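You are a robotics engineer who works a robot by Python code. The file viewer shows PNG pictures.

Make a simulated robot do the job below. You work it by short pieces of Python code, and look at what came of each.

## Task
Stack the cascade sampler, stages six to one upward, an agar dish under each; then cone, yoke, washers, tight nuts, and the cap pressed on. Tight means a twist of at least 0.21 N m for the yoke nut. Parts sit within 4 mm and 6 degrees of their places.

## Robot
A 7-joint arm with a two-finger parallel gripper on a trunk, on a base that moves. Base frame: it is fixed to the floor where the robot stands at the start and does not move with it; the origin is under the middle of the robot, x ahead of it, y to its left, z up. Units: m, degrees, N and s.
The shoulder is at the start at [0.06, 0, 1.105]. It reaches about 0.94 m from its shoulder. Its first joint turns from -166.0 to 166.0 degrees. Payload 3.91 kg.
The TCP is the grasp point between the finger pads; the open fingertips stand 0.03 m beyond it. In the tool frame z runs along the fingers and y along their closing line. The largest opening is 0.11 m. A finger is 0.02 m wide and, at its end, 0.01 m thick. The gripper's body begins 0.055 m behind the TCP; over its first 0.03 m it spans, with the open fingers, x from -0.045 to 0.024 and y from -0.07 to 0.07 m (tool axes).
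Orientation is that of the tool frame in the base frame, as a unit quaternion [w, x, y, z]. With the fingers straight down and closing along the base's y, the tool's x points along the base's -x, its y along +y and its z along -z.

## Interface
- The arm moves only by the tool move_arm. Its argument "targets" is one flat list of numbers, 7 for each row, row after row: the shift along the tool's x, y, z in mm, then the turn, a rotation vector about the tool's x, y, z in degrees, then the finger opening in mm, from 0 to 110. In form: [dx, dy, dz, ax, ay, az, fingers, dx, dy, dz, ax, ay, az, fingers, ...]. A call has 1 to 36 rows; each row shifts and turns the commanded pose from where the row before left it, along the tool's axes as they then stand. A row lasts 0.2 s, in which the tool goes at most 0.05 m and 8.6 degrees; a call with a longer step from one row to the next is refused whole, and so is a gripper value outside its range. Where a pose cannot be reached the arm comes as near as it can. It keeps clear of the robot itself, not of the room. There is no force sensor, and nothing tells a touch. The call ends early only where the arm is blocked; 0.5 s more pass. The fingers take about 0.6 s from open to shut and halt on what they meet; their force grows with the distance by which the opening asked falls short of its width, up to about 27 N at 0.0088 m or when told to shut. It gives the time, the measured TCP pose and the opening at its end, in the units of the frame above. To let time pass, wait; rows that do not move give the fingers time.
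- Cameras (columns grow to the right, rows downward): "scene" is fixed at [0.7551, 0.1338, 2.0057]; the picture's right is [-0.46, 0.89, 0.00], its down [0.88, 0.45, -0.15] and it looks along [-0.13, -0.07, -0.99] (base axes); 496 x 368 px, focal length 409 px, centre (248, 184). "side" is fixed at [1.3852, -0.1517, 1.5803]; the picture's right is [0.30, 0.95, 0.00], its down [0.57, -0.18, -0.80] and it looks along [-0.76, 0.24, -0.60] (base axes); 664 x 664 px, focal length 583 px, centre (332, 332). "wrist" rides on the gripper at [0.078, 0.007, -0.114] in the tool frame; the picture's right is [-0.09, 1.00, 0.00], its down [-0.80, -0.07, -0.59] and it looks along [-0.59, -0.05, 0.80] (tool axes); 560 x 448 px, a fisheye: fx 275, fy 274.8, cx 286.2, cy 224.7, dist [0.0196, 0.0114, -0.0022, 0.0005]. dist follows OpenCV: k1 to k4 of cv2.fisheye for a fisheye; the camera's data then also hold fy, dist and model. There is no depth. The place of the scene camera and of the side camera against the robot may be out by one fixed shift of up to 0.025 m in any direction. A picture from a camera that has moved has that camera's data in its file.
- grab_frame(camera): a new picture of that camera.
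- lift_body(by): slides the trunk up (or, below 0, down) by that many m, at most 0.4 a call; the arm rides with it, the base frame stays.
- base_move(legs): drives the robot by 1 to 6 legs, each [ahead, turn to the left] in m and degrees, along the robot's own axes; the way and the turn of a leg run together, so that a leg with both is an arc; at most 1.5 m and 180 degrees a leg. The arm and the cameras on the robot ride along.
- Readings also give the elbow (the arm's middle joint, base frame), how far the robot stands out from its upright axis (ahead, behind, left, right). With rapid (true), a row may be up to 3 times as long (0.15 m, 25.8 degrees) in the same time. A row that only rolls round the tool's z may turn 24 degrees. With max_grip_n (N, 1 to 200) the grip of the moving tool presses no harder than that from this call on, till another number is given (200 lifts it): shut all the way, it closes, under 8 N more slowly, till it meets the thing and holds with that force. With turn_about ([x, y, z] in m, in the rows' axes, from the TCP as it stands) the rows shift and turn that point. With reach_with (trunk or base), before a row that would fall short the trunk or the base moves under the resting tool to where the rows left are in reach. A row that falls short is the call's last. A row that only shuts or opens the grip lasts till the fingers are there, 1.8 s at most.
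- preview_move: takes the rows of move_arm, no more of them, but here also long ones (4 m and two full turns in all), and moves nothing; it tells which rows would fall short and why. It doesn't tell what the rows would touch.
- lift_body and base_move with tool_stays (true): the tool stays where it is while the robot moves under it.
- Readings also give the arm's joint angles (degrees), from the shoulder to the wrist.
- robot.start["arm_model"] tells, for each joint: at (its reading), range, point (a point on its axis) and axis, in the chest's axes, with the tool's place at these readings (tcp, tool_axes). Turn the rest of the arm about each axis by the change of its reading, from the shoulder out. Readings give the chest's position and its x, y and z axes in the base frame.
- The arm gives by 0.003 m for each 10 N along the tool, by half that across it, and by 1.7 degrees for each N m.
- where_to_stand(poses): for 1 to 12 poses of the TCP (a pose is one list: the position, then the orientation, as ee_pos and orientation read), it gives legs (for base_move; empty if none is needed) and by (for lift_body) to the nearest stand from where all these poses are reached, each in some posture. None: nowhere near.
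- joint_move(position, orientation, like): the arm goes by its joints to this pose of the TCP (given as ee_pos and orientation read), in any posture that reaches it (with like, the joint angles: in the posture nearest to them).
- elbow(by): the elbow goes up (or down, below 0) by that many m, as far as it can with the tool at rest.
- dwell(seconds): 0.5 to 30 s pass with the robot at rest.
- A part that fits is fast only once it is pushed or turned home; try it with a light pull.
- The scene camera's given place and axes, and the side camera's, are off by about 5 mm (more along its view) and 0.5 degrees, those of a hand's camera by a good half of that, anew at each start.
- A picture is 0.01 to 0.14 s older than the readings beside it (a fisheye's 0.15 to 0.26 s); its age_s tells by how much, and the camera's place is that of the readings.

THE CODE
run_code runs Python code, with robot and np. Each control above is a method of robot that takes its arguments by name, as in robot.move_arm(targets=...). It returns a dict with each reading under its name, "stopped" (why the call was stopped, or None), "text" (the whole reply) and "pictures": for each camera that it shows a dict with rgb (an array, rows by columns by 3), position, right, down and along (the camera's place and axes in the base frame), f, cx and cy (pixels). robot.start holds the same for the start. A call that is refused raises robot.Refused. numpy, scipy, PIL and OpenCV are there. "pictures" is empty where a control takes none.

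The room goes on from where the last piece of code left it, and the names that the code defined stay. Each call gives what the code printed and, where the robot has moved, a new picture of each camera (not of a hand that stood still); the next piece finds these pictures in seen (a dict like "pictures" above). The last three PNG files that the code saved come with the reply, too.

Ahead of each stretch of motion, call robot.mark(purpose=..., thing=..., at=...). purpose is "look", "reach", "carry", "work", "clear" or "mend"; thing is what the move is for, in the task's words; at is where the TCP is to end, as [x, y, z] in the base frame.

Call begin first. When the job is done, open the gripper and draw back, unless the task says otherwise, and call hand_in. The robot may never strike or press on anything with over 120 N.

Request:
begin()

```text
The code runs in /workdir/runs/start0.
time: 0.0
ee_pos: [0.3907, -0.1327, 1.1909]
orientation: [0.001, 0.001, 1.0, -0.001]
width: 0.1102
joint angles: [31.1, -3.5, 8.8, 114.4, 0.5, 69.0, -22.4]
elbow: [0.0706, -0.0041, 1.4847]
trunk travel left (down, up): [-0.55, 0.06]
robot x, y, heading: [-0.002, -0.0028, -0.0]
stands out: [0.441, 0.25, 0.258, 0.258]
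chest position: [-0.0003, 0.0001, 1.1051]
chest axes: [[1.0, 0.0, 0.0], [0.0, 1.0, 0.0], [0.0, 0.0, 1.0]]
at 0 s; pictures: scene, wrist, side
```

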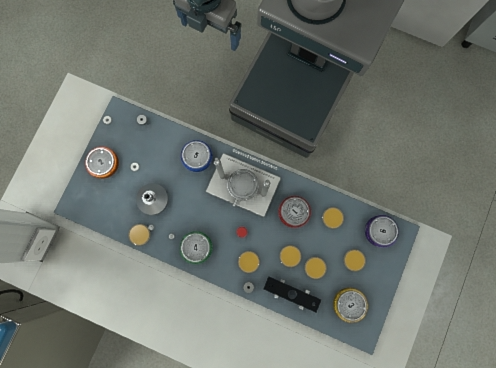

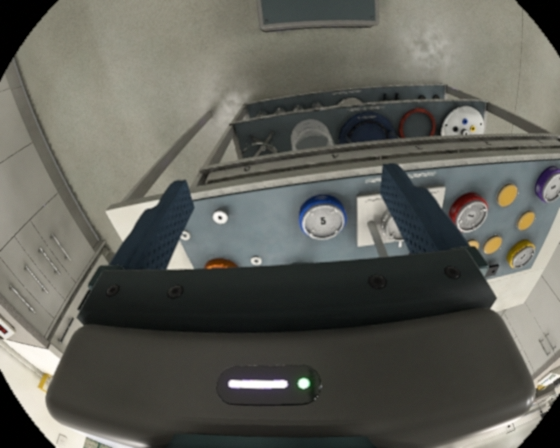

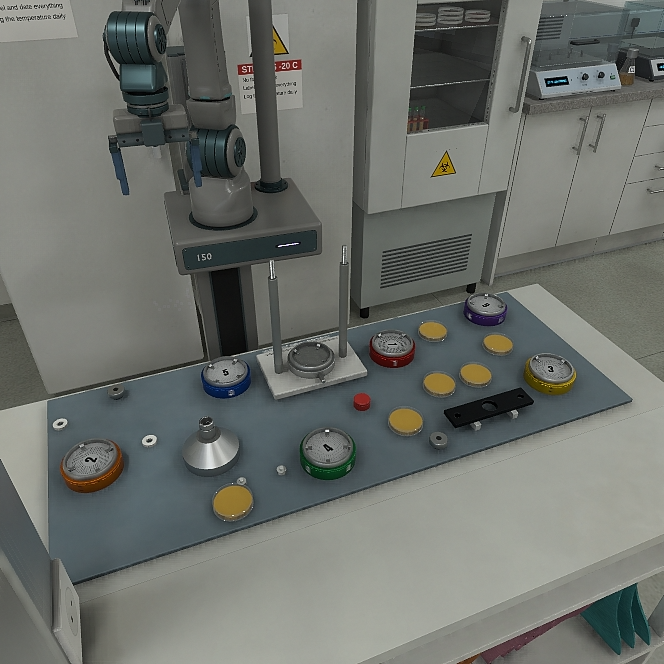

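```python
import numpy as np, cv2, os
from PIL import Image
print(os.getcwd())
st=robot.start
for k,v in st.items():
    if k not in('pictures','text'): print(k,v)
for c,p in st['pictures'].items():
    print(c,{k:v for k,v in p.items() if k!='rgb'})
def crop(img,x0,y0,x1,y1,s,name):
    a=Image.fromarray(img[y0:y1,x0:x1]).resize((int((x1-x0)*s),int((y1-y0)*s)),Image.BICUBIC); a.save(name); return a
P=st['pictures']
crop(P['side']['rgb'],30,230,350,560,4,'a.png')
crop(P['side']['rgb'],320,230,640,500,4,'b.png')
crop(P['scene']['rgb'],50,80,430,360,4,'c.png')
```

```text
/workdir/runs/start0
stopped None
time 0.0
ee_pos [0.3907, -0.1327, 1.1909]
orientation [0.001, 0.001, 1.0, -0.001]
width 0.1102
joint angles [31.1, -3.5, 8.8, 114.4, 0.5, 69.0, -22.4]
elbow [0.0706, -0.0041, 1.4847]
trunk travel left (down, up) [-0.55, 0.06]
robot x, y, heading [-0.002, -0.0028, -0.0]
stands out [0.441, 0.25, 0.258, 0.258]
chest position [-0.0003, 0.0001, 1.1051]
chest axes [[1.0, 0.0, 0.0], [0.0, 1.0, 0.0], [0.0, 0.0, 1.0]]
arm_model {'at': [31.09, -3.5, 8.75, 114.36, 0.52, 68.98, -22.42], 'range': [[-164.0, 164.0], [-84.0, 118.0], [-147.0, 147.0], [2.0, 147.0], [-164.0, 164.0], [-115.0, 115.0], [-172.0, 172.0]], 'point': [[0.06, 0.0, -0.1599], [0.06, 0.0, 0.0001], [0.054, 0.0035, 0.1139], [0.075, -0.0024, 0.3816], [0.1842, -0.0474, 0.377], [0.3896, -0.1326, 0.2921], [0.3897, -0.1327, 0.2221]], 'axis': [[0.0, 0.0, -1.0], [0.5164, 0.8564, 0.0], [-0.0523, 0.0315, 0.9981], [0.3802, 0.9248, -0.0092], [0.8628, -0.3583, -0.3567], [0.3833, 0.9236, -0.0007], [0.0016, -0.0015, -1.0]], 'slides': [False, False, False, False, False, False, False], 'tcp': [0.3899, -0.1329, 0.0871], 'tool_axes': [[-1.0, 0.002, -0.0016], [0.002, 1.0, -0.0015], [0.0016, -0.0015, -1.0]]}
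scene {'position': array([0.7551, 0.1338, 2.0057]), 'right': array([-0.4569,  0.8895,  0.    ]), 'down': array([ 0.88  ,  0.452 , -0.1456]), 'along': array([-0.1295, -0.0665, -0.9893]), 'f': 409.1, 'cx': 248.0, 'cy': 184.0, 'age_s': 0.089}
wrist {'position': array([ 0.3116, -0.1271,  1.3051]), 'right': array([ 0.0909,  0.9958, -0.0014]), 'down': array([ 0.7997, -0.0721,  0.5961]), 'along': array([ 0.5935, -0.0552, -0.803 ]), 'f': 275.0, 'cx': 286.2, 'cy': 224.7, 'fy': 274.8, 'dist': array([ 0.0196,  0.0114, -0.0022,  0.0005]), 'model': 'fisheye', 'age_s': 0.226}
side {'position': array([ 1.3852, -0.1517,  1.5803]), 'right': array([0.3012, 0.9536, 0.    ]), 'down': array([ 0.5696, -0.1799, -0.802 ]), 'along': array([-0.7648,  0.2416, -0.5973]), 'f': 582.9, 'cx': 332.0, 'cy': 332.0, 'age_s': 0.062}
at 0 s; pictures: a.png, b.png, c.png
```

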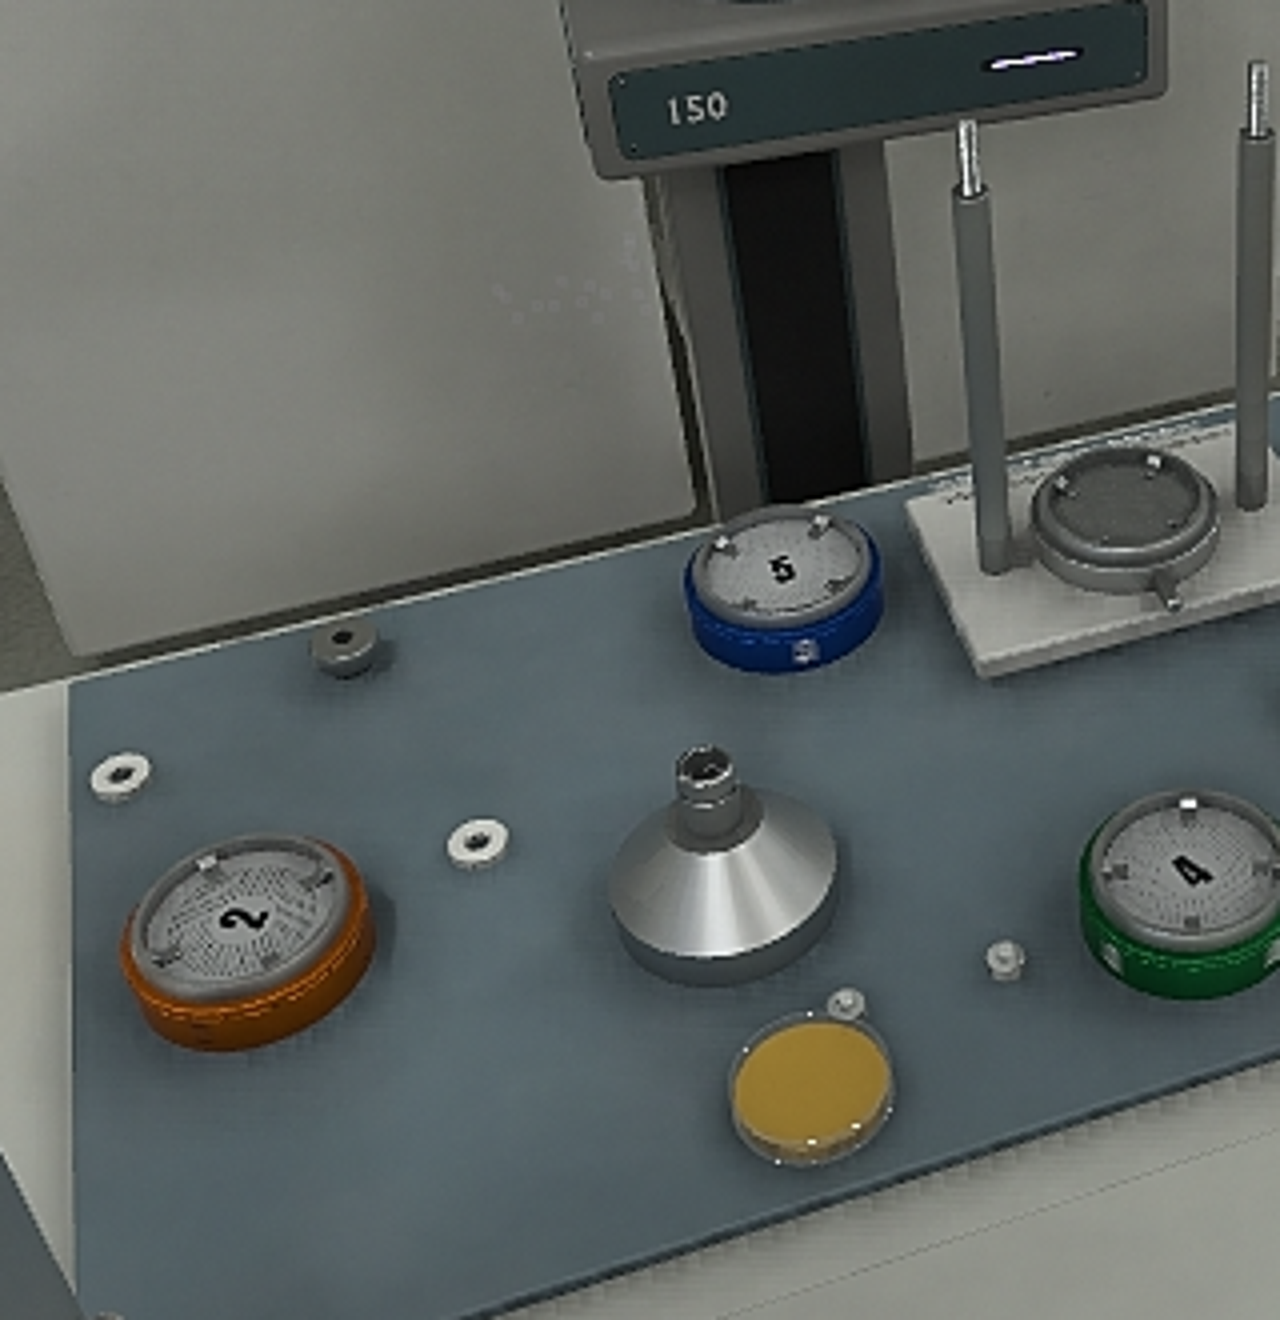

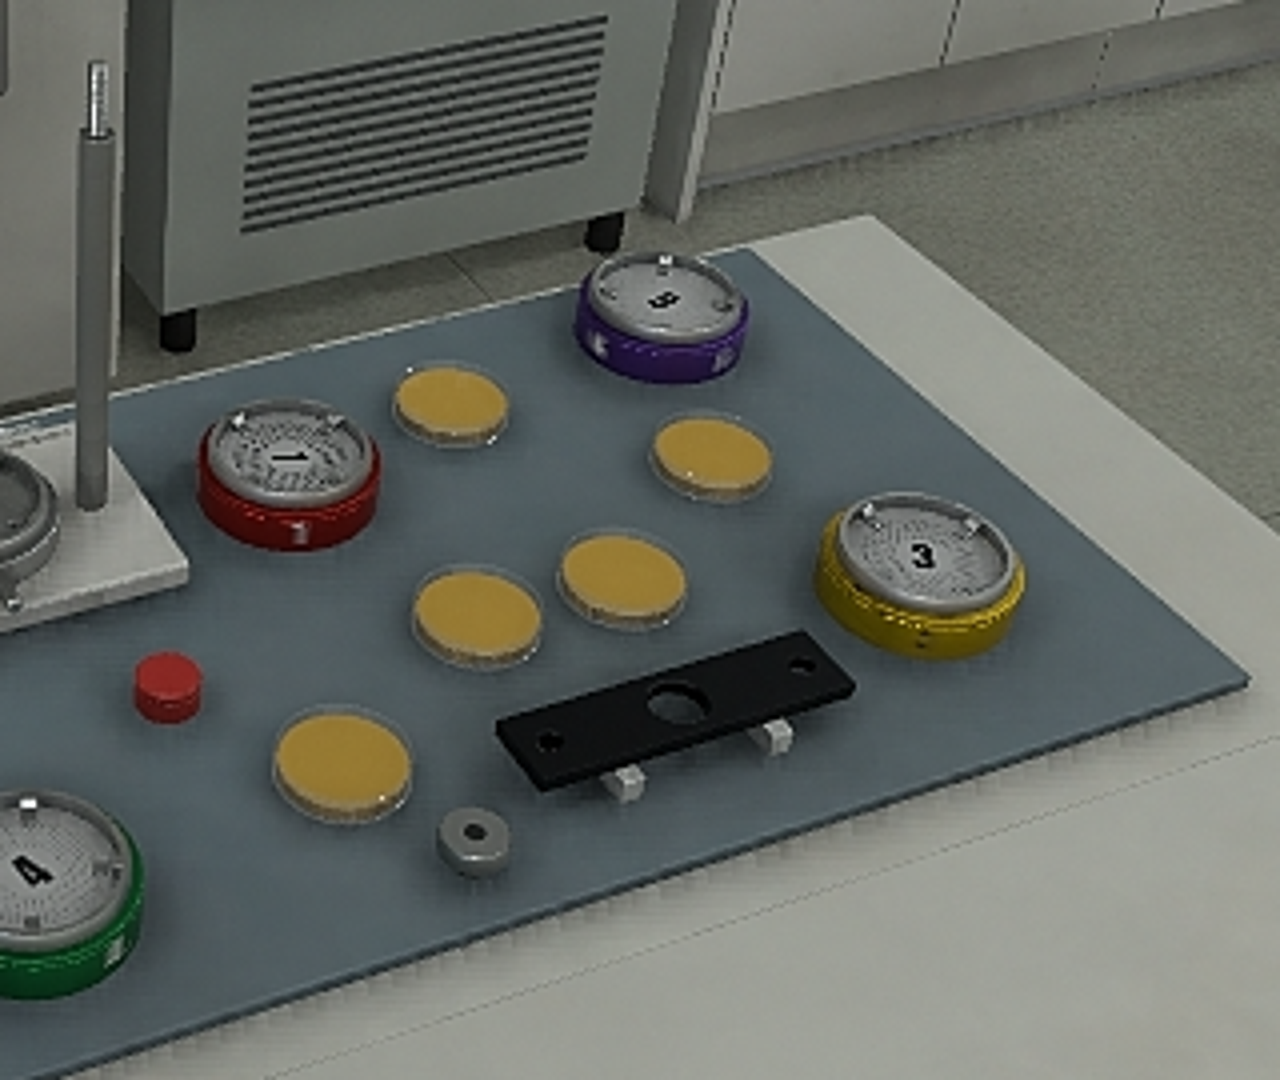

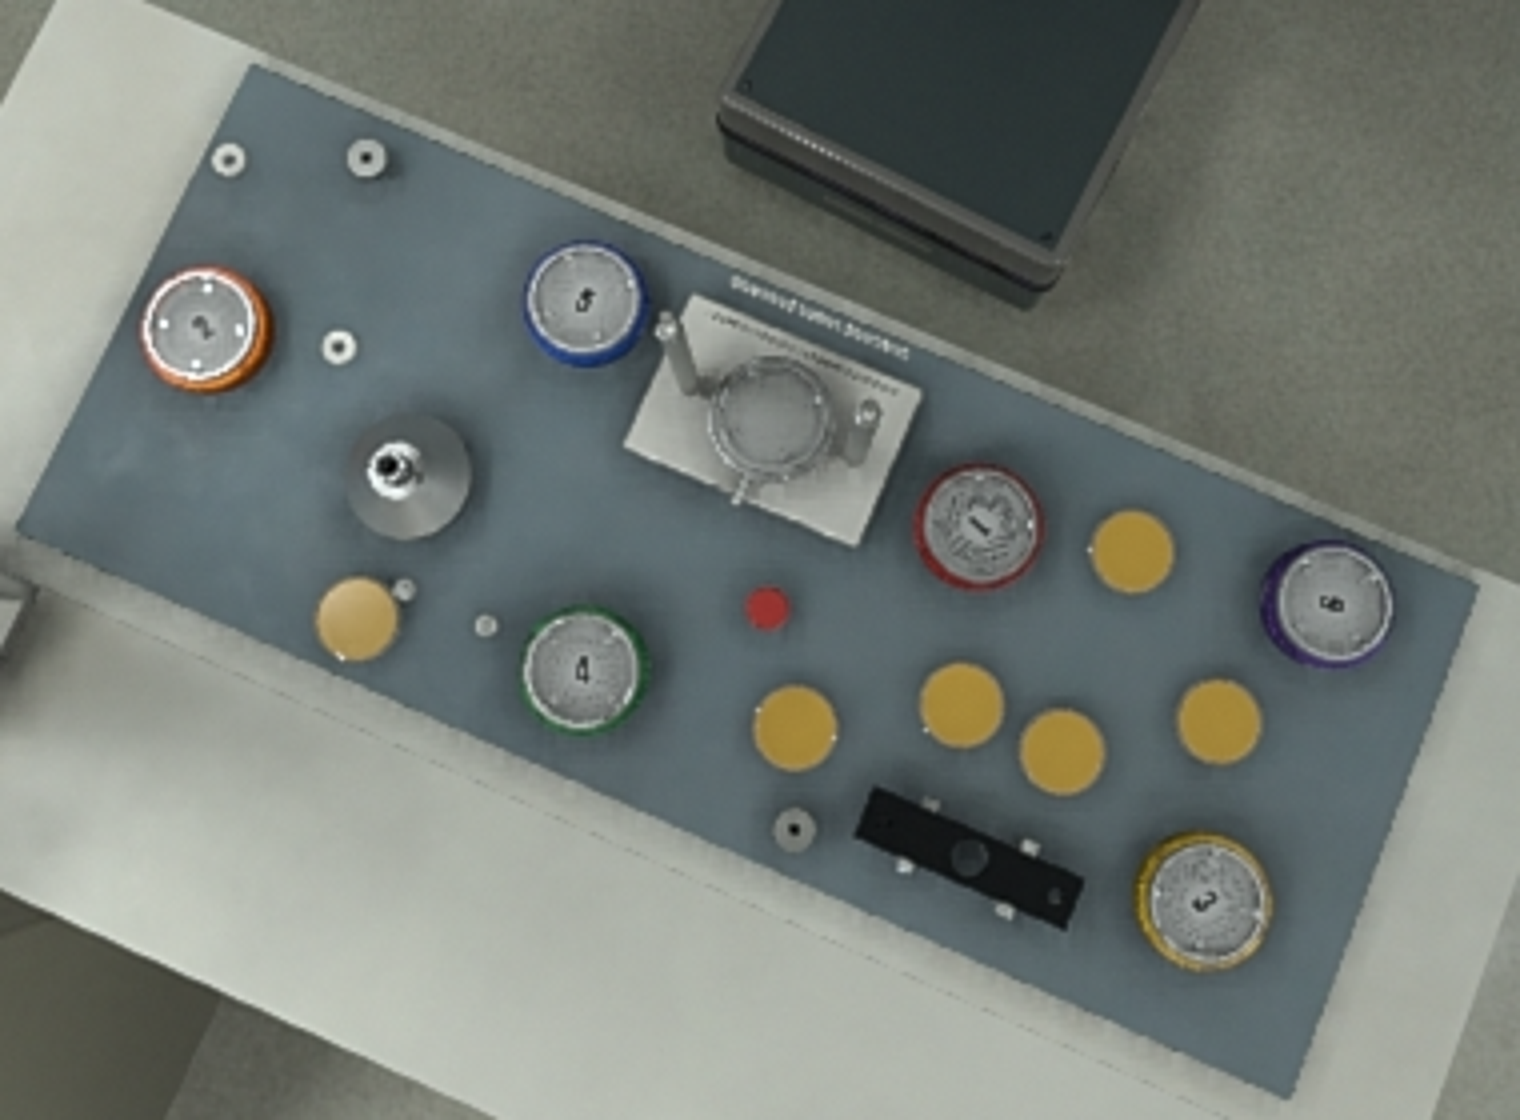

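```python
from scipy.spatial.transform import Rotation as Rot
from scipy.optimize import least_squares
np.set_printoptions(precision=4,suppress=True,linewidth=160)
def camR(p): return np.array([p['right'],p['down'],p['along']],float).T
def ray(p,u,v):
    if p.get('model')=='fisheye':
        x=(u-p['cx'])/p['f']; y=(v-p['cy'])/p['fy']; td=np.hypot(x,y); th=td; k=p['dist']
        for _ in range(20):
            t2=th*th; th=td/(1+k[0]*t2+k[1]*t2**2+k[2]*t2**3+k[3]*t2**4)
        d=np.array([np.sin(th)*x/max(td,1e-9),np.sin(th)*y/max(td,1e-9),np.cos(th)])
    else:
        d=np.array([(u-p['cx'])/p['f'],(v-p['cy'])/p['f'],1.]); d/=np.linalg.norm(d)
    d=camR(p)@d
    return np.array(p['position'],float),d/np.linalg.norm(d)
def proj(p,X):
    X=np.asarray(X,float); Q=(X-np.array(p['position']))@camR(p)
    if p.get('model')=='fisheye':
        r=np.hypot(Q[...,0],Q[...,1]); th=np.arctan2(r,Q[...,2]); k=p['dist']; t2=th*th
        td=th*(1+k[0]*t2+k[1]*t2**2+k[2]*t2**3+k[3]*t2**4); s=td/np.maximum(r,1e-9)
        return np.stack([p['cx']+p['f']*Q[...,0]*s,p['cy']+p['fy']*Q[...,1]*s],-1)
    return np.stack([p['cx']+p['f']*Q[...,0]/Q[...,2],p['cy']+p['f']*Q[...,1]/Q[...,2]],-1)
def onz(p,u,v,z):
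    o,d=ray(p,u,v); return o+d*(z-o[2])/d[2]
def tri(*obs):
    A=np.zeros((3,3));b=np.zeros(3);rs=[]
    for p,u,v in obs:
        o,d=ray(p,u,v);M=np.eye(3)-np.outer(d,d);A+=M;b+=M@o;rs.append((o,M))
    X=np.linalg.solve(A,b); return X,[round(float(np.linalg.norm(M@(X-o))),4) for o,M in rs]
P0=st['pictures']
sc=lambda x,y:(P0['scene'],50+x/4-.5,80+y/4-.5)
sa=lambda x,y:(P0['side'],30+x/4-.5,230+y/4-.5)
sb=lambda x,y:(P0['side'],320+x/4-.5,230+y/4-.5)
pairs={'matFL':(sc(252,64),sa(70,686)),'matFR':(sc(1478,586),sb(750,249)),'matBR':(sc(1293,1098),sb(1249,680)),
'w1':(sc(229,160),sa(121,774)),'w2':(sc(339,347),sa(478,841)),'nutA':(sc(366,157),sa(343,637)),'nutB':(sc(794,829),sb(475,832)),
's5':(sc(585,300),sa(782,570)),'s2':(sc(203,327),sa(243,918)),'s4':(sc(582,670),sa(1193,872)),'s1':(sc(980,526),sb(290,457)),'s6':(sc(1331,603),sb(663,300)),'s3':(sc(1205,901),sb(923,556)),
'cone':(sc(387,466),sa(705,765)),'rodR':(sc(665,322),sa(966,123)),'rodL':(sc(870,410),sa(1257,63)),'cap':(sc(767,609),sb(168,676)),
'dA':(sc(357,618),sa(812,1083)),'dB':(sc(795,728),sb(343,760)),'dC':(sc(962,705),sb(477,613)),'dD':(sc(1062,752),sb(623,576)),'dE':(sc(1219,721),sb(712,453)),'dF':(sc(1133,551),sb(451,400)),
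'yk1':(sc(884,822),sb(550,741)),'yk2':(sc(1055,896),sb(802,665)),'ykc':(sc(969,858),sb(678,703)),'k1':(sc(404,590),sa(846,1000)),'k2':(sc(486,625),sa(1004,955)),
'base':(sc(770,417),sa(1124,503)),'plate1':(sc(624,445),sa(980,660)),'plate2':(sc(857,546),sb(187,567))}
for k,v in pairs.items(): print(k,*tri(*v))
crop(P0['side']['rgb'],190,440,310,530,10,'a.png')
crop(P0['side']['rgb'],245,310,385,420,9,'b.png')
crop(P0['wrist']['rgb'],150,150,560,290,3.5,'c.png')
```

```text
matFL [ 0.5617 -0.3922  0.9059] [0.0008, 0.0008]
matFR [0.5039 0.5165 0.9109] [0.0008, 0.0008]
matBR [0.8555 0.5431 0.9076] [0.0015, 0.0015]
w1 [ 0.6305 -0.3674  0.9133] [0.0016, 0.0016]
w2 [ 0.7103 -0.2347  0.914 ] [0.0017, 0.0017]
nutA [ 0.5872 -0.2799  0.9249] [0.0016, 0.0016]
nutB [0.8516 0.184  0.9279] [0.0008, 0.0008]
s5 [ 0.6077 -0.0987  0.9313] [0.001, 0.001]
s2 [ 0.7407 -0.316   0.9315] [0.002, 0.002]
s4 [0.8249 0.0168 0.9335] [0.0019, 0.0019]
s1 [0.6226 0.2031 0.9327] [0.0001, 0.0001]
s6 [0.563  0.4274 0.9344] [0.001, 0.001]
s3 [0.7709 0.4345 0.9347] [0.0006, 0.0006]
cone [ 0.7658 -0.1471  0.9818] [0.0019, 0.0019]
rodR [ 0.6279 -0.0089  1.1447] [0.0005, 0.0005]
rodL [0.6202 0.1096 1.1467] [0.0004, 0.0004]
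cap [0.7346 0.1037 0.9259] [0.0005, 0.0005]
dA [ 0.8638 -0.1324  0.9186] [0.0024, 0.0024]
dB [0.7948 0.1554 0.92  ] [0.0006, 0.0006]
dC [0.7314 0.2451 0.9195] [0.0001, 0.0001]
dD [0.7286 0.3163 0.9194] [0.0003, 0.0003]
dE [0.6637 0.3984 0.9197] [0.0007, 0.0007]
dF [0.5893 0.301  0.9195] [0.0005, 0.0005]
yk1 [0.8206 0.232  0.9319] [0.0003, 0.0003]
yk2 [0.812  0.3497 0.9317] [0.0, 0.0]
ykc [0.816  0.2907 0.9311] [0.0001, 0.0001]
k1 [ 0.8333 -0.1143  0.9197] [0.0017, 0.0017]
k2 [ 0.8288 -0.0557  0.9177] [0.0014, 0.0014]
base [0.623  0.049  0.9439] [0.0009, 0.0009]
plate1 [ 0.682  -0.03    0.9257] [0.0012, 0.0012]
plate2 [0.6703 0.1368 0.9232] [0.0004, 0.0004]
at 0 s; pictures: a.png, b.png, c.png
```

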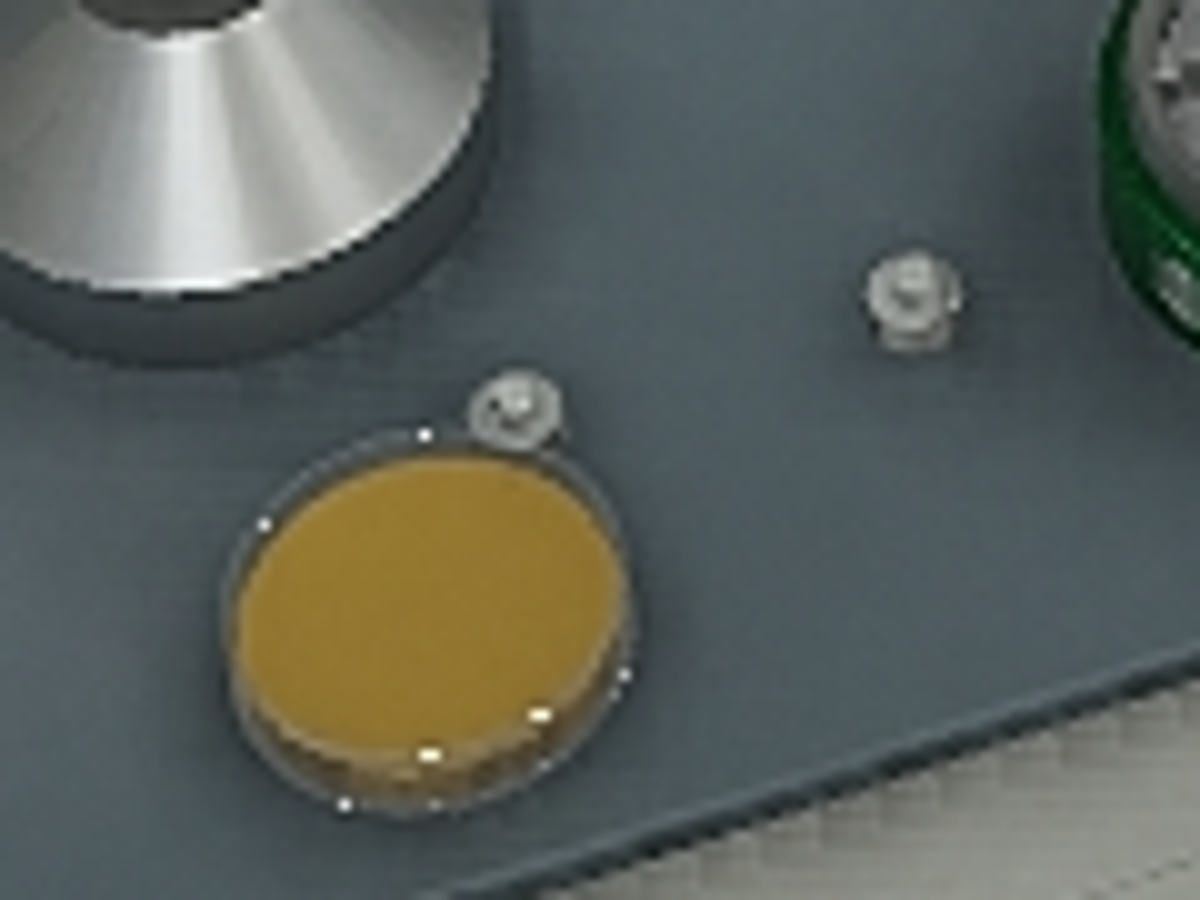

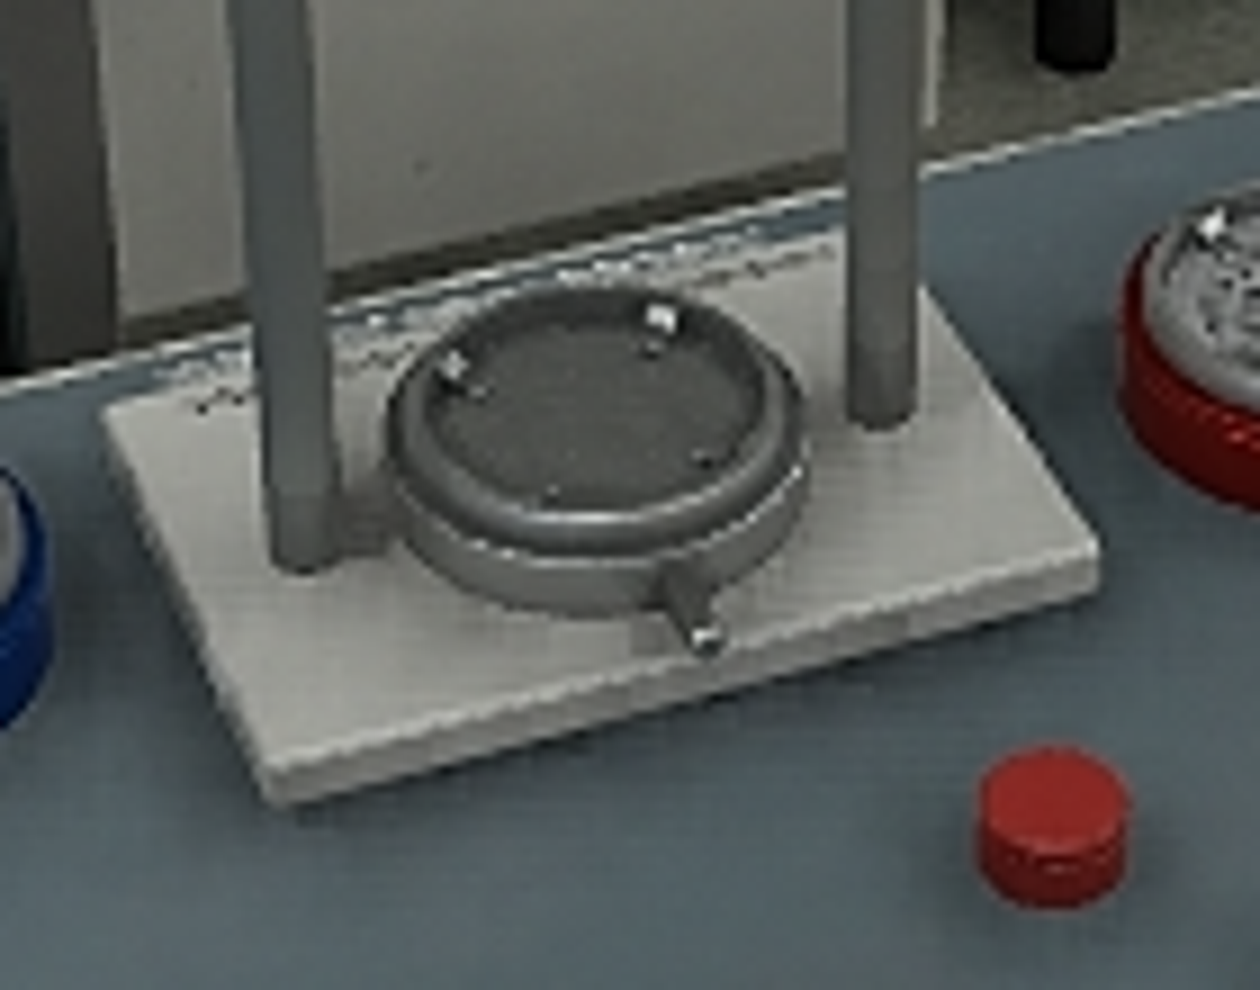

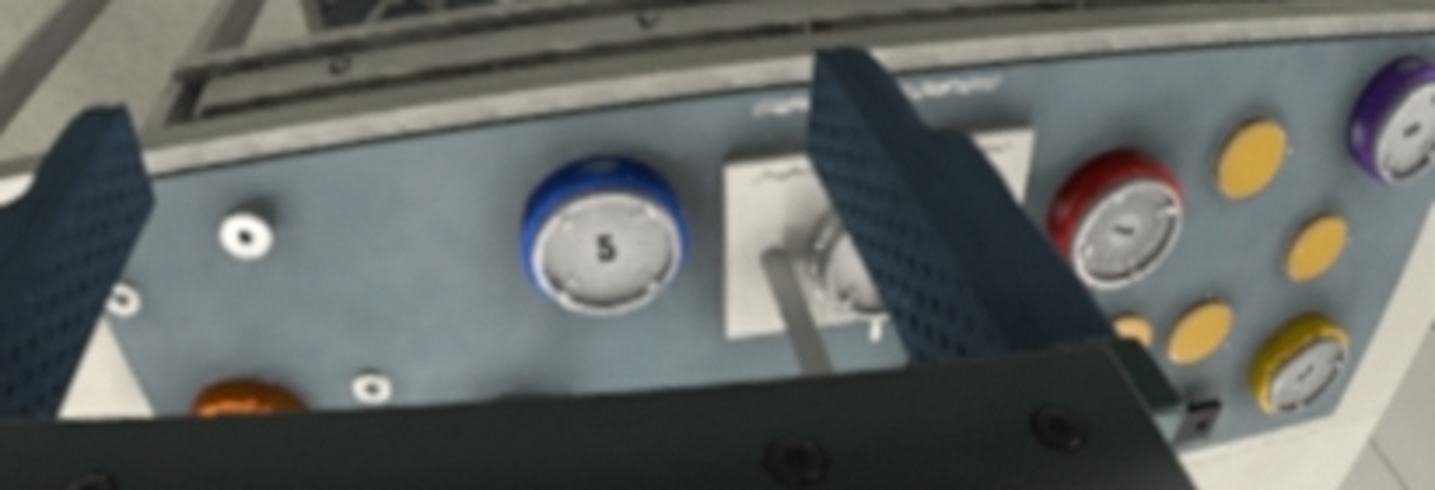

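```python
crop(P0['side']['rgb'],80,0,260,210,6,'a.png')
crop(P0['scene']['rgb'],160,0,270,70,10,'b.png')
g=robot.grab_frame(camera='side')
print(g.keys()); p=g['pictures']['side']; print(np.abs(p['rgb'].astype(int)-P0['side']['rgb']).mean(), g.get('time'))
crop(P0['side']['rgb'],245,235,385,400,7,'c.png')
print([a for a in dir(robot) if not a.startswith('_')])
```

```text
dict_keys(['stopped', 'text', 'taken', 'pictures'])
0.8002892594474282 None
['Refused', 'start']
at 0 s; pictures: a.png, b.png, c.png
```

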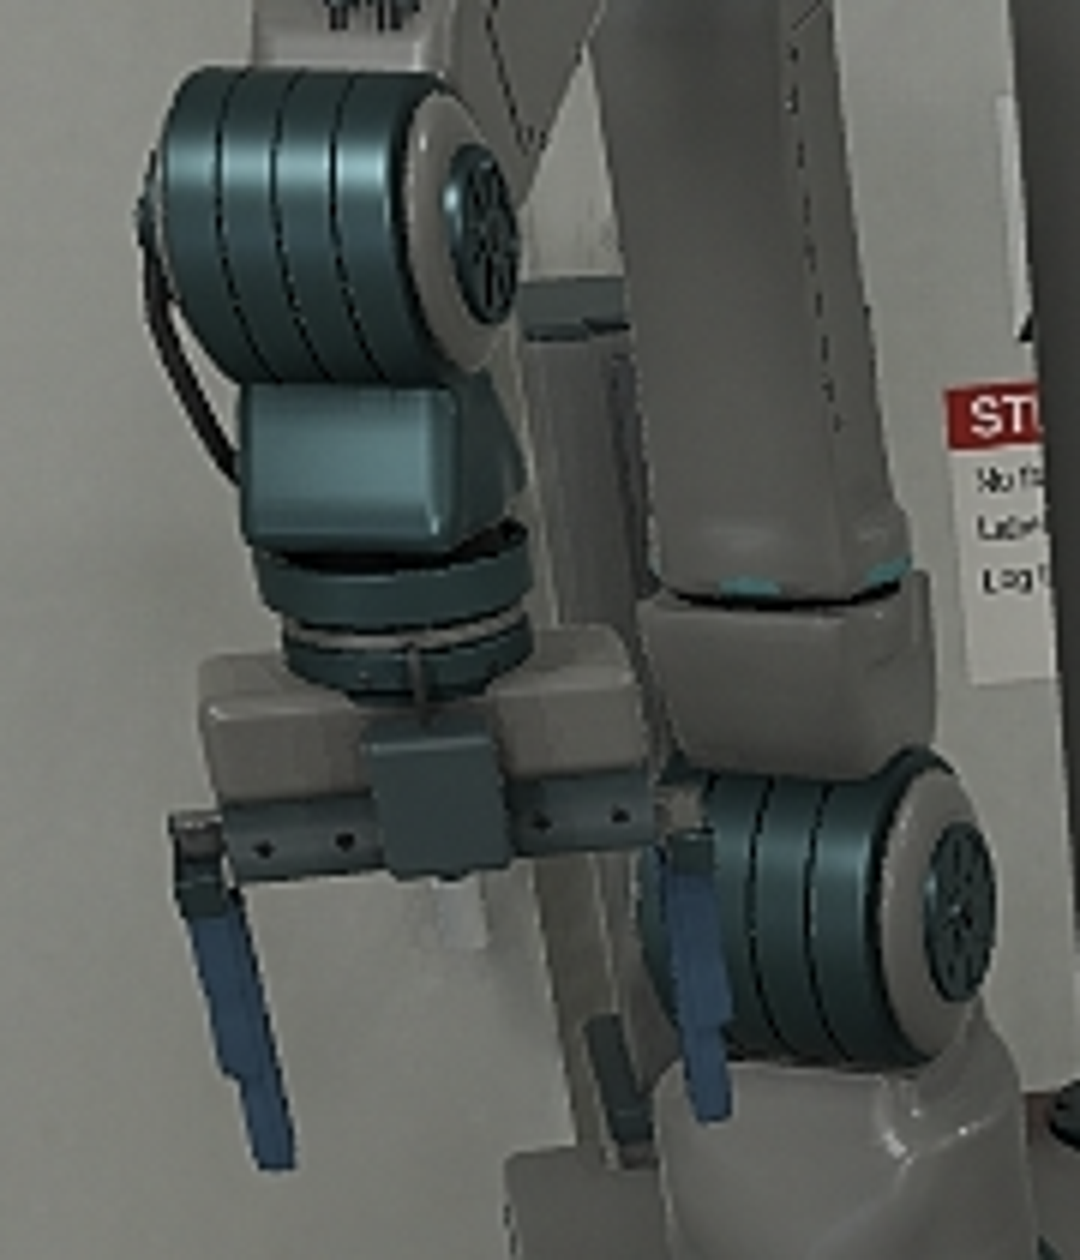

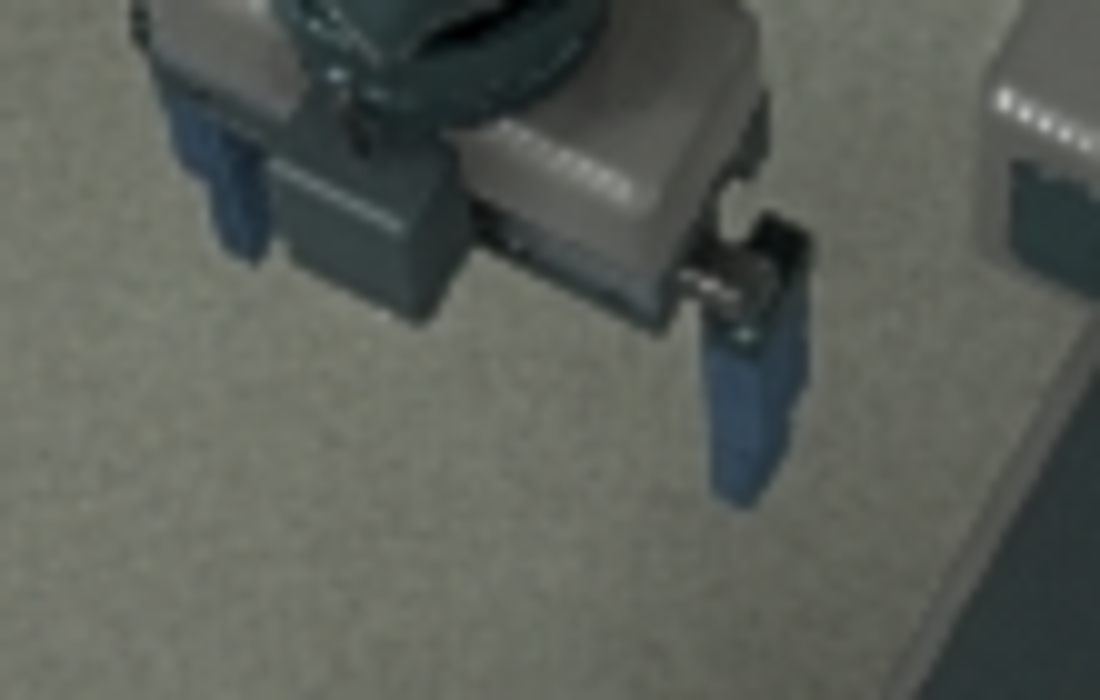

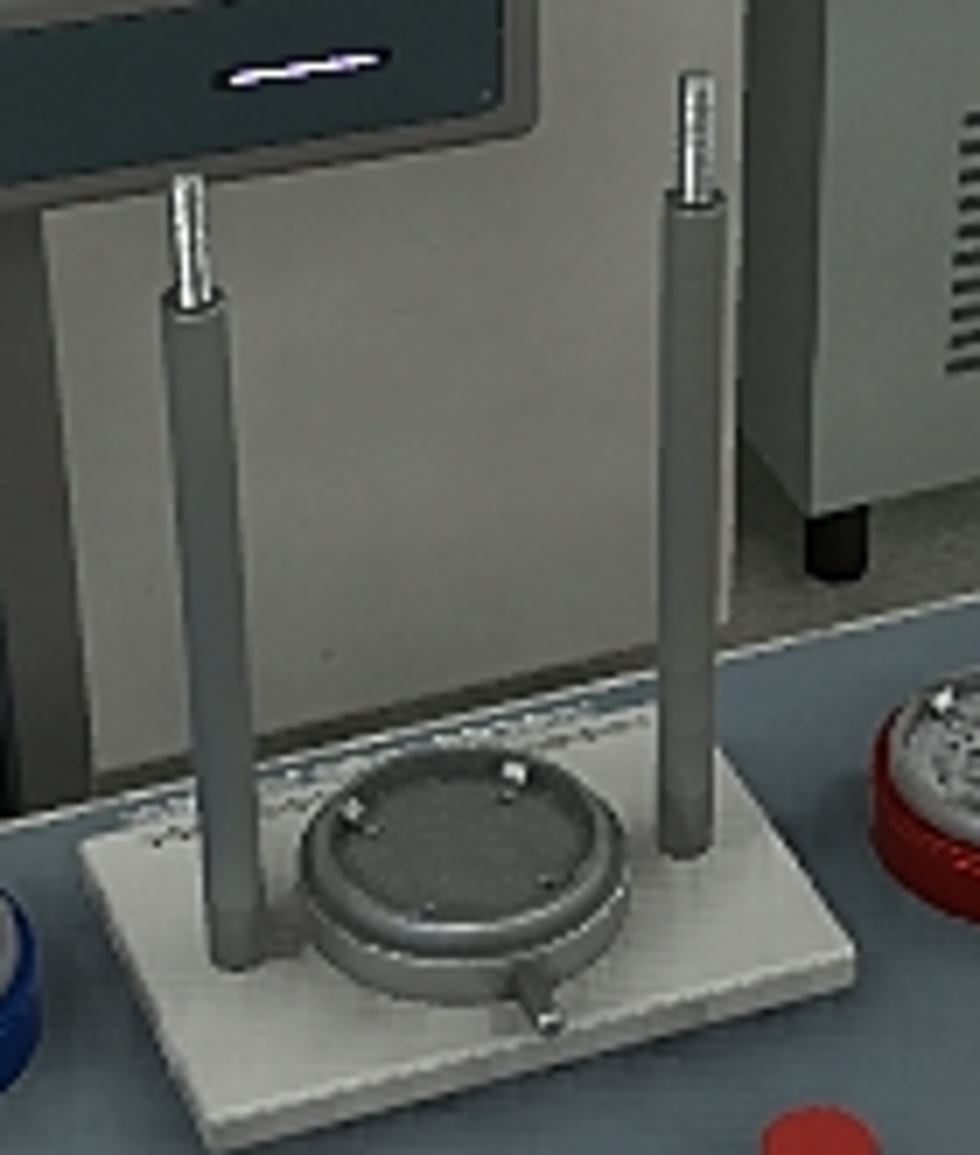

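```python
def avg(cam,n=8):
    ps=[robot.grab_frame(camera=cam)['pictures'][cam] for _ in range(n)]
    p=dict(ps[-1]); p['rgb']=np.clip(np.mean([q['rgb'].astype(float) for q in ps],0)+.5,0,255).astype(np.uint8); return p
import time
t=time.time()
A0={c:avg(c,8) for c in('scene','side','wrist')}
print(time.time()-t)
print(tri((P0['side'],80+275/6-.5,1165/6-.5),(P0['scene'],160+24.3-.5,25.8-.5)))
print(tri((P0['side'],80+712/6-.5,1116/6-.5),(P0['scene'],160+74-.5,50-.5)))
print('expected',[0.3907,-0.1927,1.1609],[0.3907,-0.0727,1.1609])
wc=lambda x,y:(P0['wrist'],150+x/3.5-.5,150+y/3.5-.5)
for k,(x,y) in {'s5':(605,248),'nutA':(246,237),'w2':(371,388),'s1':(1125,230),'s6':(1411,131),'s3':(1305,374)}.items():
    X,_=tri(*pairs[k]); print(k,X,onz(*wc(x,y),X[2]), tri(wc(x,y),pairs[k][1]))
def ortho(p,x0,x1,y0,y1,z,res=0.0005,name=None):
    # picture seen from the robot: up = +x, left = +y
    xs=np.arange(x1,x0,-res); ys=np.arange(y1,y0,-res)
    G=np.stack([*np.meshgrid(xs,ys,indexing='ij'),np.full((len(xs),len(ys)),z)],-1)
    uv=proj(p,G).astype(np.float32)
    im=cv2.remap(p['rgb'],uv[...,0],uv[...,1],cv2.INTER_CUBIC)
    if name: Image.fromarray(im).save(name)
    return im
ortho(A0['scene'],0.5,0.9,-0.42,0.56,0.92,0.0006,'a.png');
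ortho(A0['scene'],0.52,0.7,-0.07,0.17,0.922,0.0002,'b.png');
crop(A0['side']['rgb'],40,375,170,460,10,'c.png')
```

```text
7.609462022781372
(array([ 0.4027, -0.2035,  1.1828]), [0.0008, 0.0008])
(array([ 0.4026, -0.0827,  1.182 ]), [0.0008, 0.0008])
expected [0.3907, -0.1927, 1.1609] [0.3907, -0.0727, 1.1609]
s5 [ 0.6077 -0.0987  0.9313] [ 0.5843 -0.0914  0.9313] (array([ 0.5931, -0.0935,  0.919 ]), [0.0032, 0.0032])
nutA [ 0.5872 -0.2799  0.9249] [ 0.5663 -0.2655  0.9249] (array([ 0.5753, -0.2755,  0.9124]), [0.0052, 0.0052])
w2 [ 0.7103 -0.2347  0.914 ] [ 0.6829 -0.2225  0.914 ] (array([ 0.6974, -0.2305,  0.8992]), [0.0043, 0.0043])
s1 [0.6226 0.2031 0.9327] [0.5961 0.2004 0.9327] (array([0.6062, 0.2114, 0.9192]), [0.0007, 0.0007])
s6 [0.563  0.4274 0.9344] [0.5373 0.4146 0.9344] (array([0.5462, 0.4374, 0.9204]), [0.0013, 0.0013])
s3 [0.7709 0.4345 0.9347] [0.7352 0.421  0.9347] (array([0.7554, 0.448 , 0.9177]), [0.001, 0.001])
at 0 s; pictures: a.png, b.png, c.png
```

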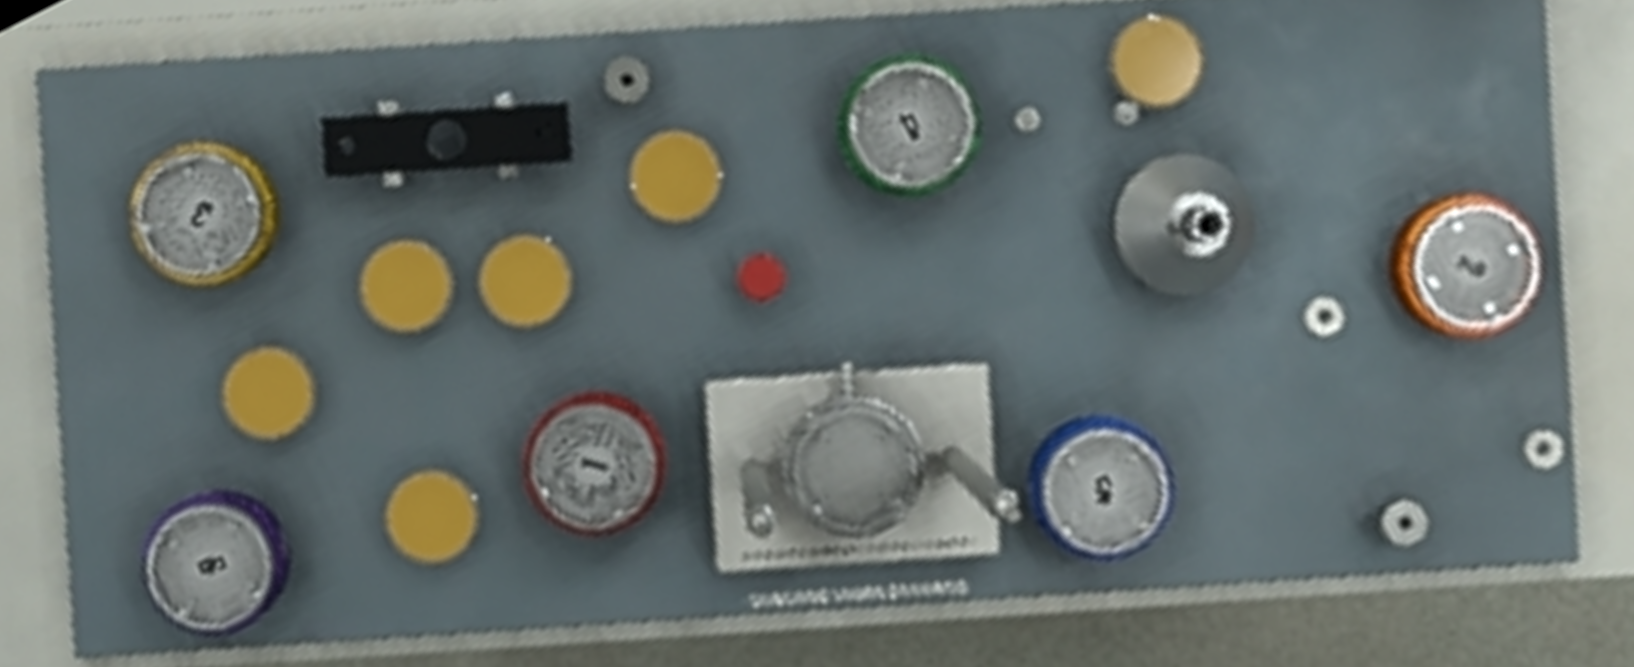

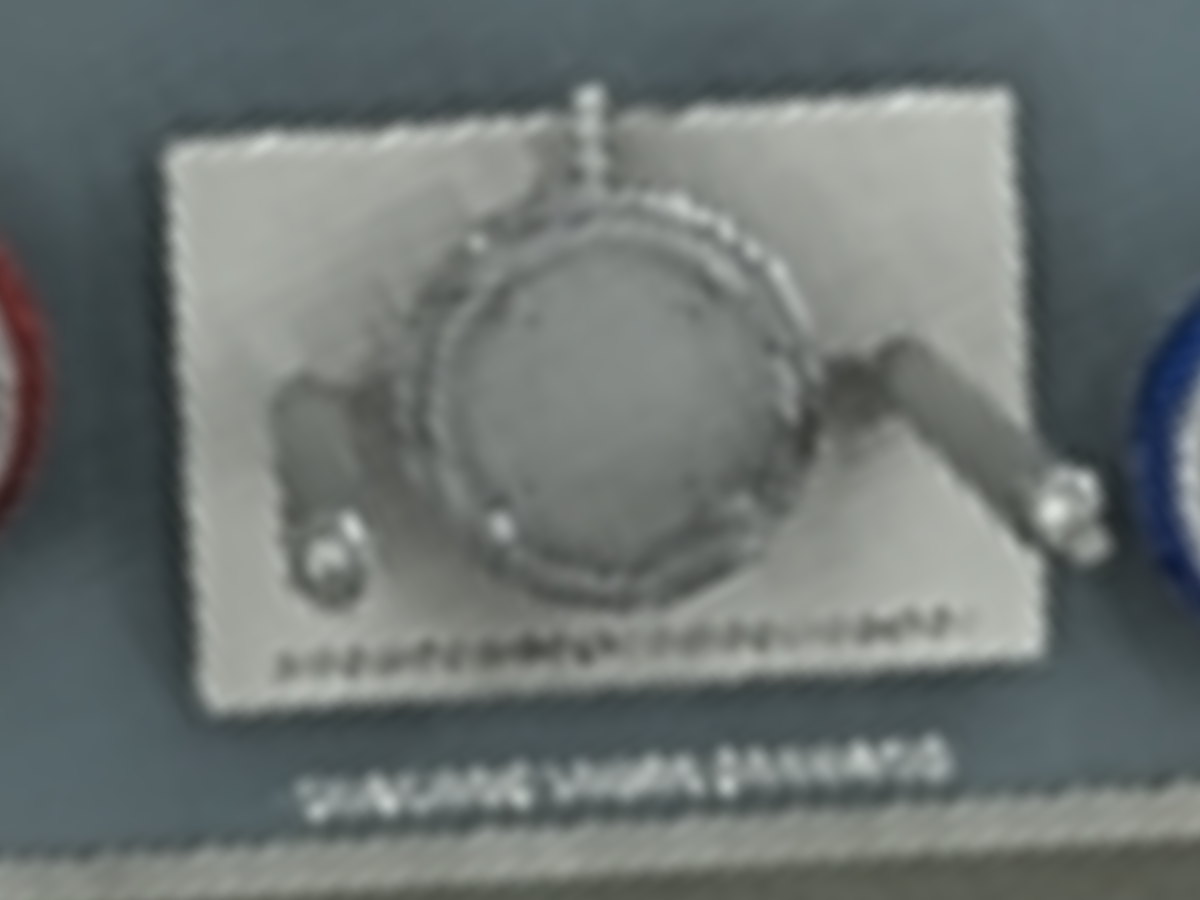

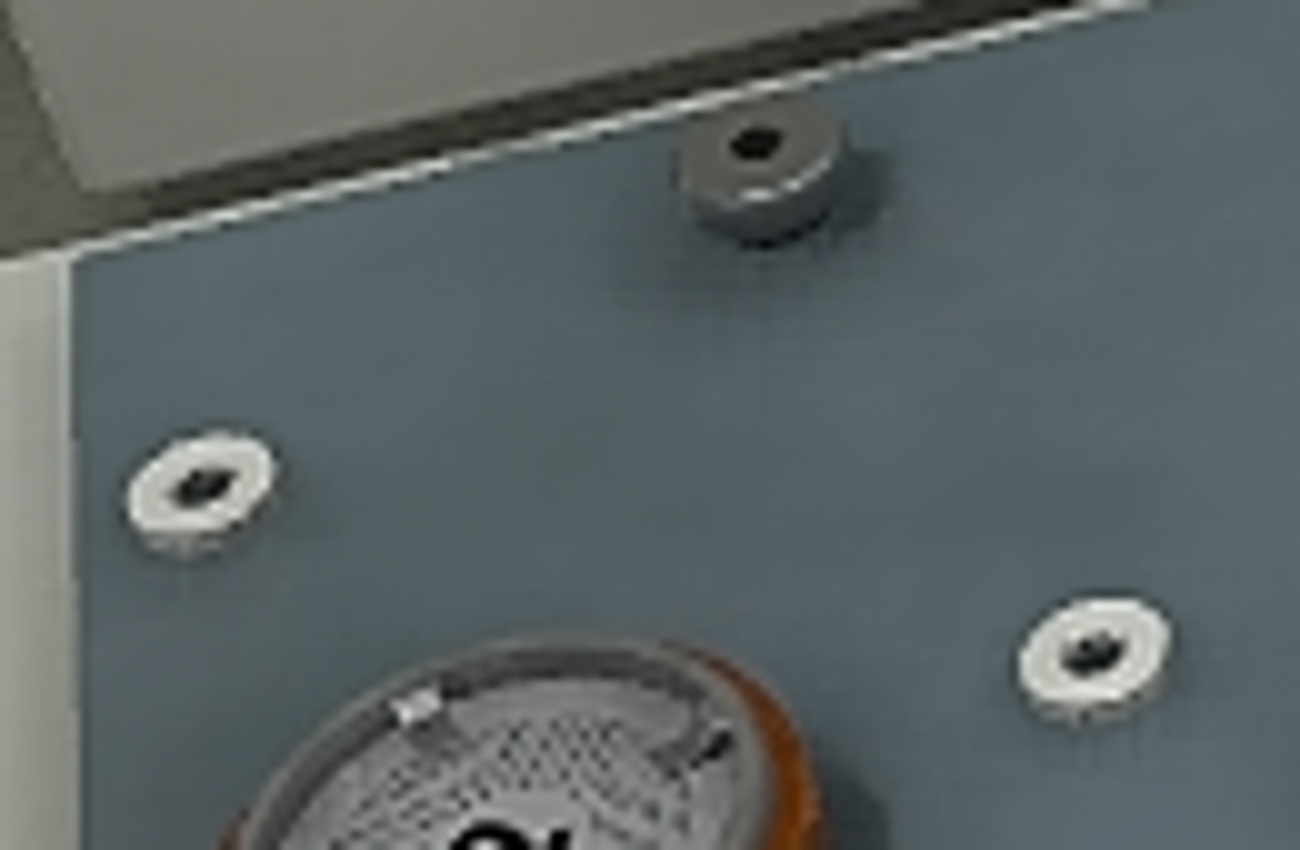

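```python
SH=np.array([0.013,-0.009,0.020])
R0=np.diag([-1.,1,-1])
def RT(yaw,tilt=0): return Rot.from_euler('z',yaw,degrees=True).as_matrix()@R0@Rot.from_euler('y',tilt,degrees=True).as_matrix()
def q_of(R):
    q=Rot.from_matrix(R).as_quat(); return [float(q[3]),float(q[0]),float(q[1]),float(q[2])]
def R_of(q): return Rot.from_quat([q[1],q[2],q[3],q[0]]).as_matrix()
L={k:tri(*v)[0]-SH for k,v in pairs.items()}
W=A0['wrist']
crop(W['rgb'],180,0,560,200,3.5,'a.png')
print('base front',tri((W,262,27),sc(722,103)),tri((W,377,22),sc(1060,272)))
for z in(0.1,0.2,0.3): print(z,onz(W,340,91,z),onz(W,440,84,z))
print('table edge',onz(W,330,170,0.886))
poses=[[*L[k][:2],z,*q_of(RT(90))] for k in('s3','dA','nutB','ykc','s2','w1') for z in(0.92,)]+[[*L['base'][:2],1.25,*q_of(RT(90))],[*L['s3'][:2],1.05,*q_of(RT(90))]]
print(robot.where_to_stand(poses=[[float(x) for x in p] for p in poses])['text'])
```

```text
base front (array([ 0.2284, -0.2177,  0.2077]), [0.0103, 0.0103]) (array([0.2289, 0.2089, 0.2148]), [0.0099, 0.0099])
0.1 [0.5126 0.0842 0.1   ] [0.4703 0.5598 0.1   ]
0.2 [0.4959 0.0667 0.2   ] [0.4571 0.5028 0.2   ]
0.3 [0.4793 0.0491 0.3   ] [0.4439 0.4458 0.3   ]
table edge [ 0.5137 -0.0721  0.886 ]
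legs: [[0.0, 18.4], [0.2372, 0.0], [0.0, -18.4]]
by: 0.0
at 0 s; pictures: scene, wrist, side, a.png
```

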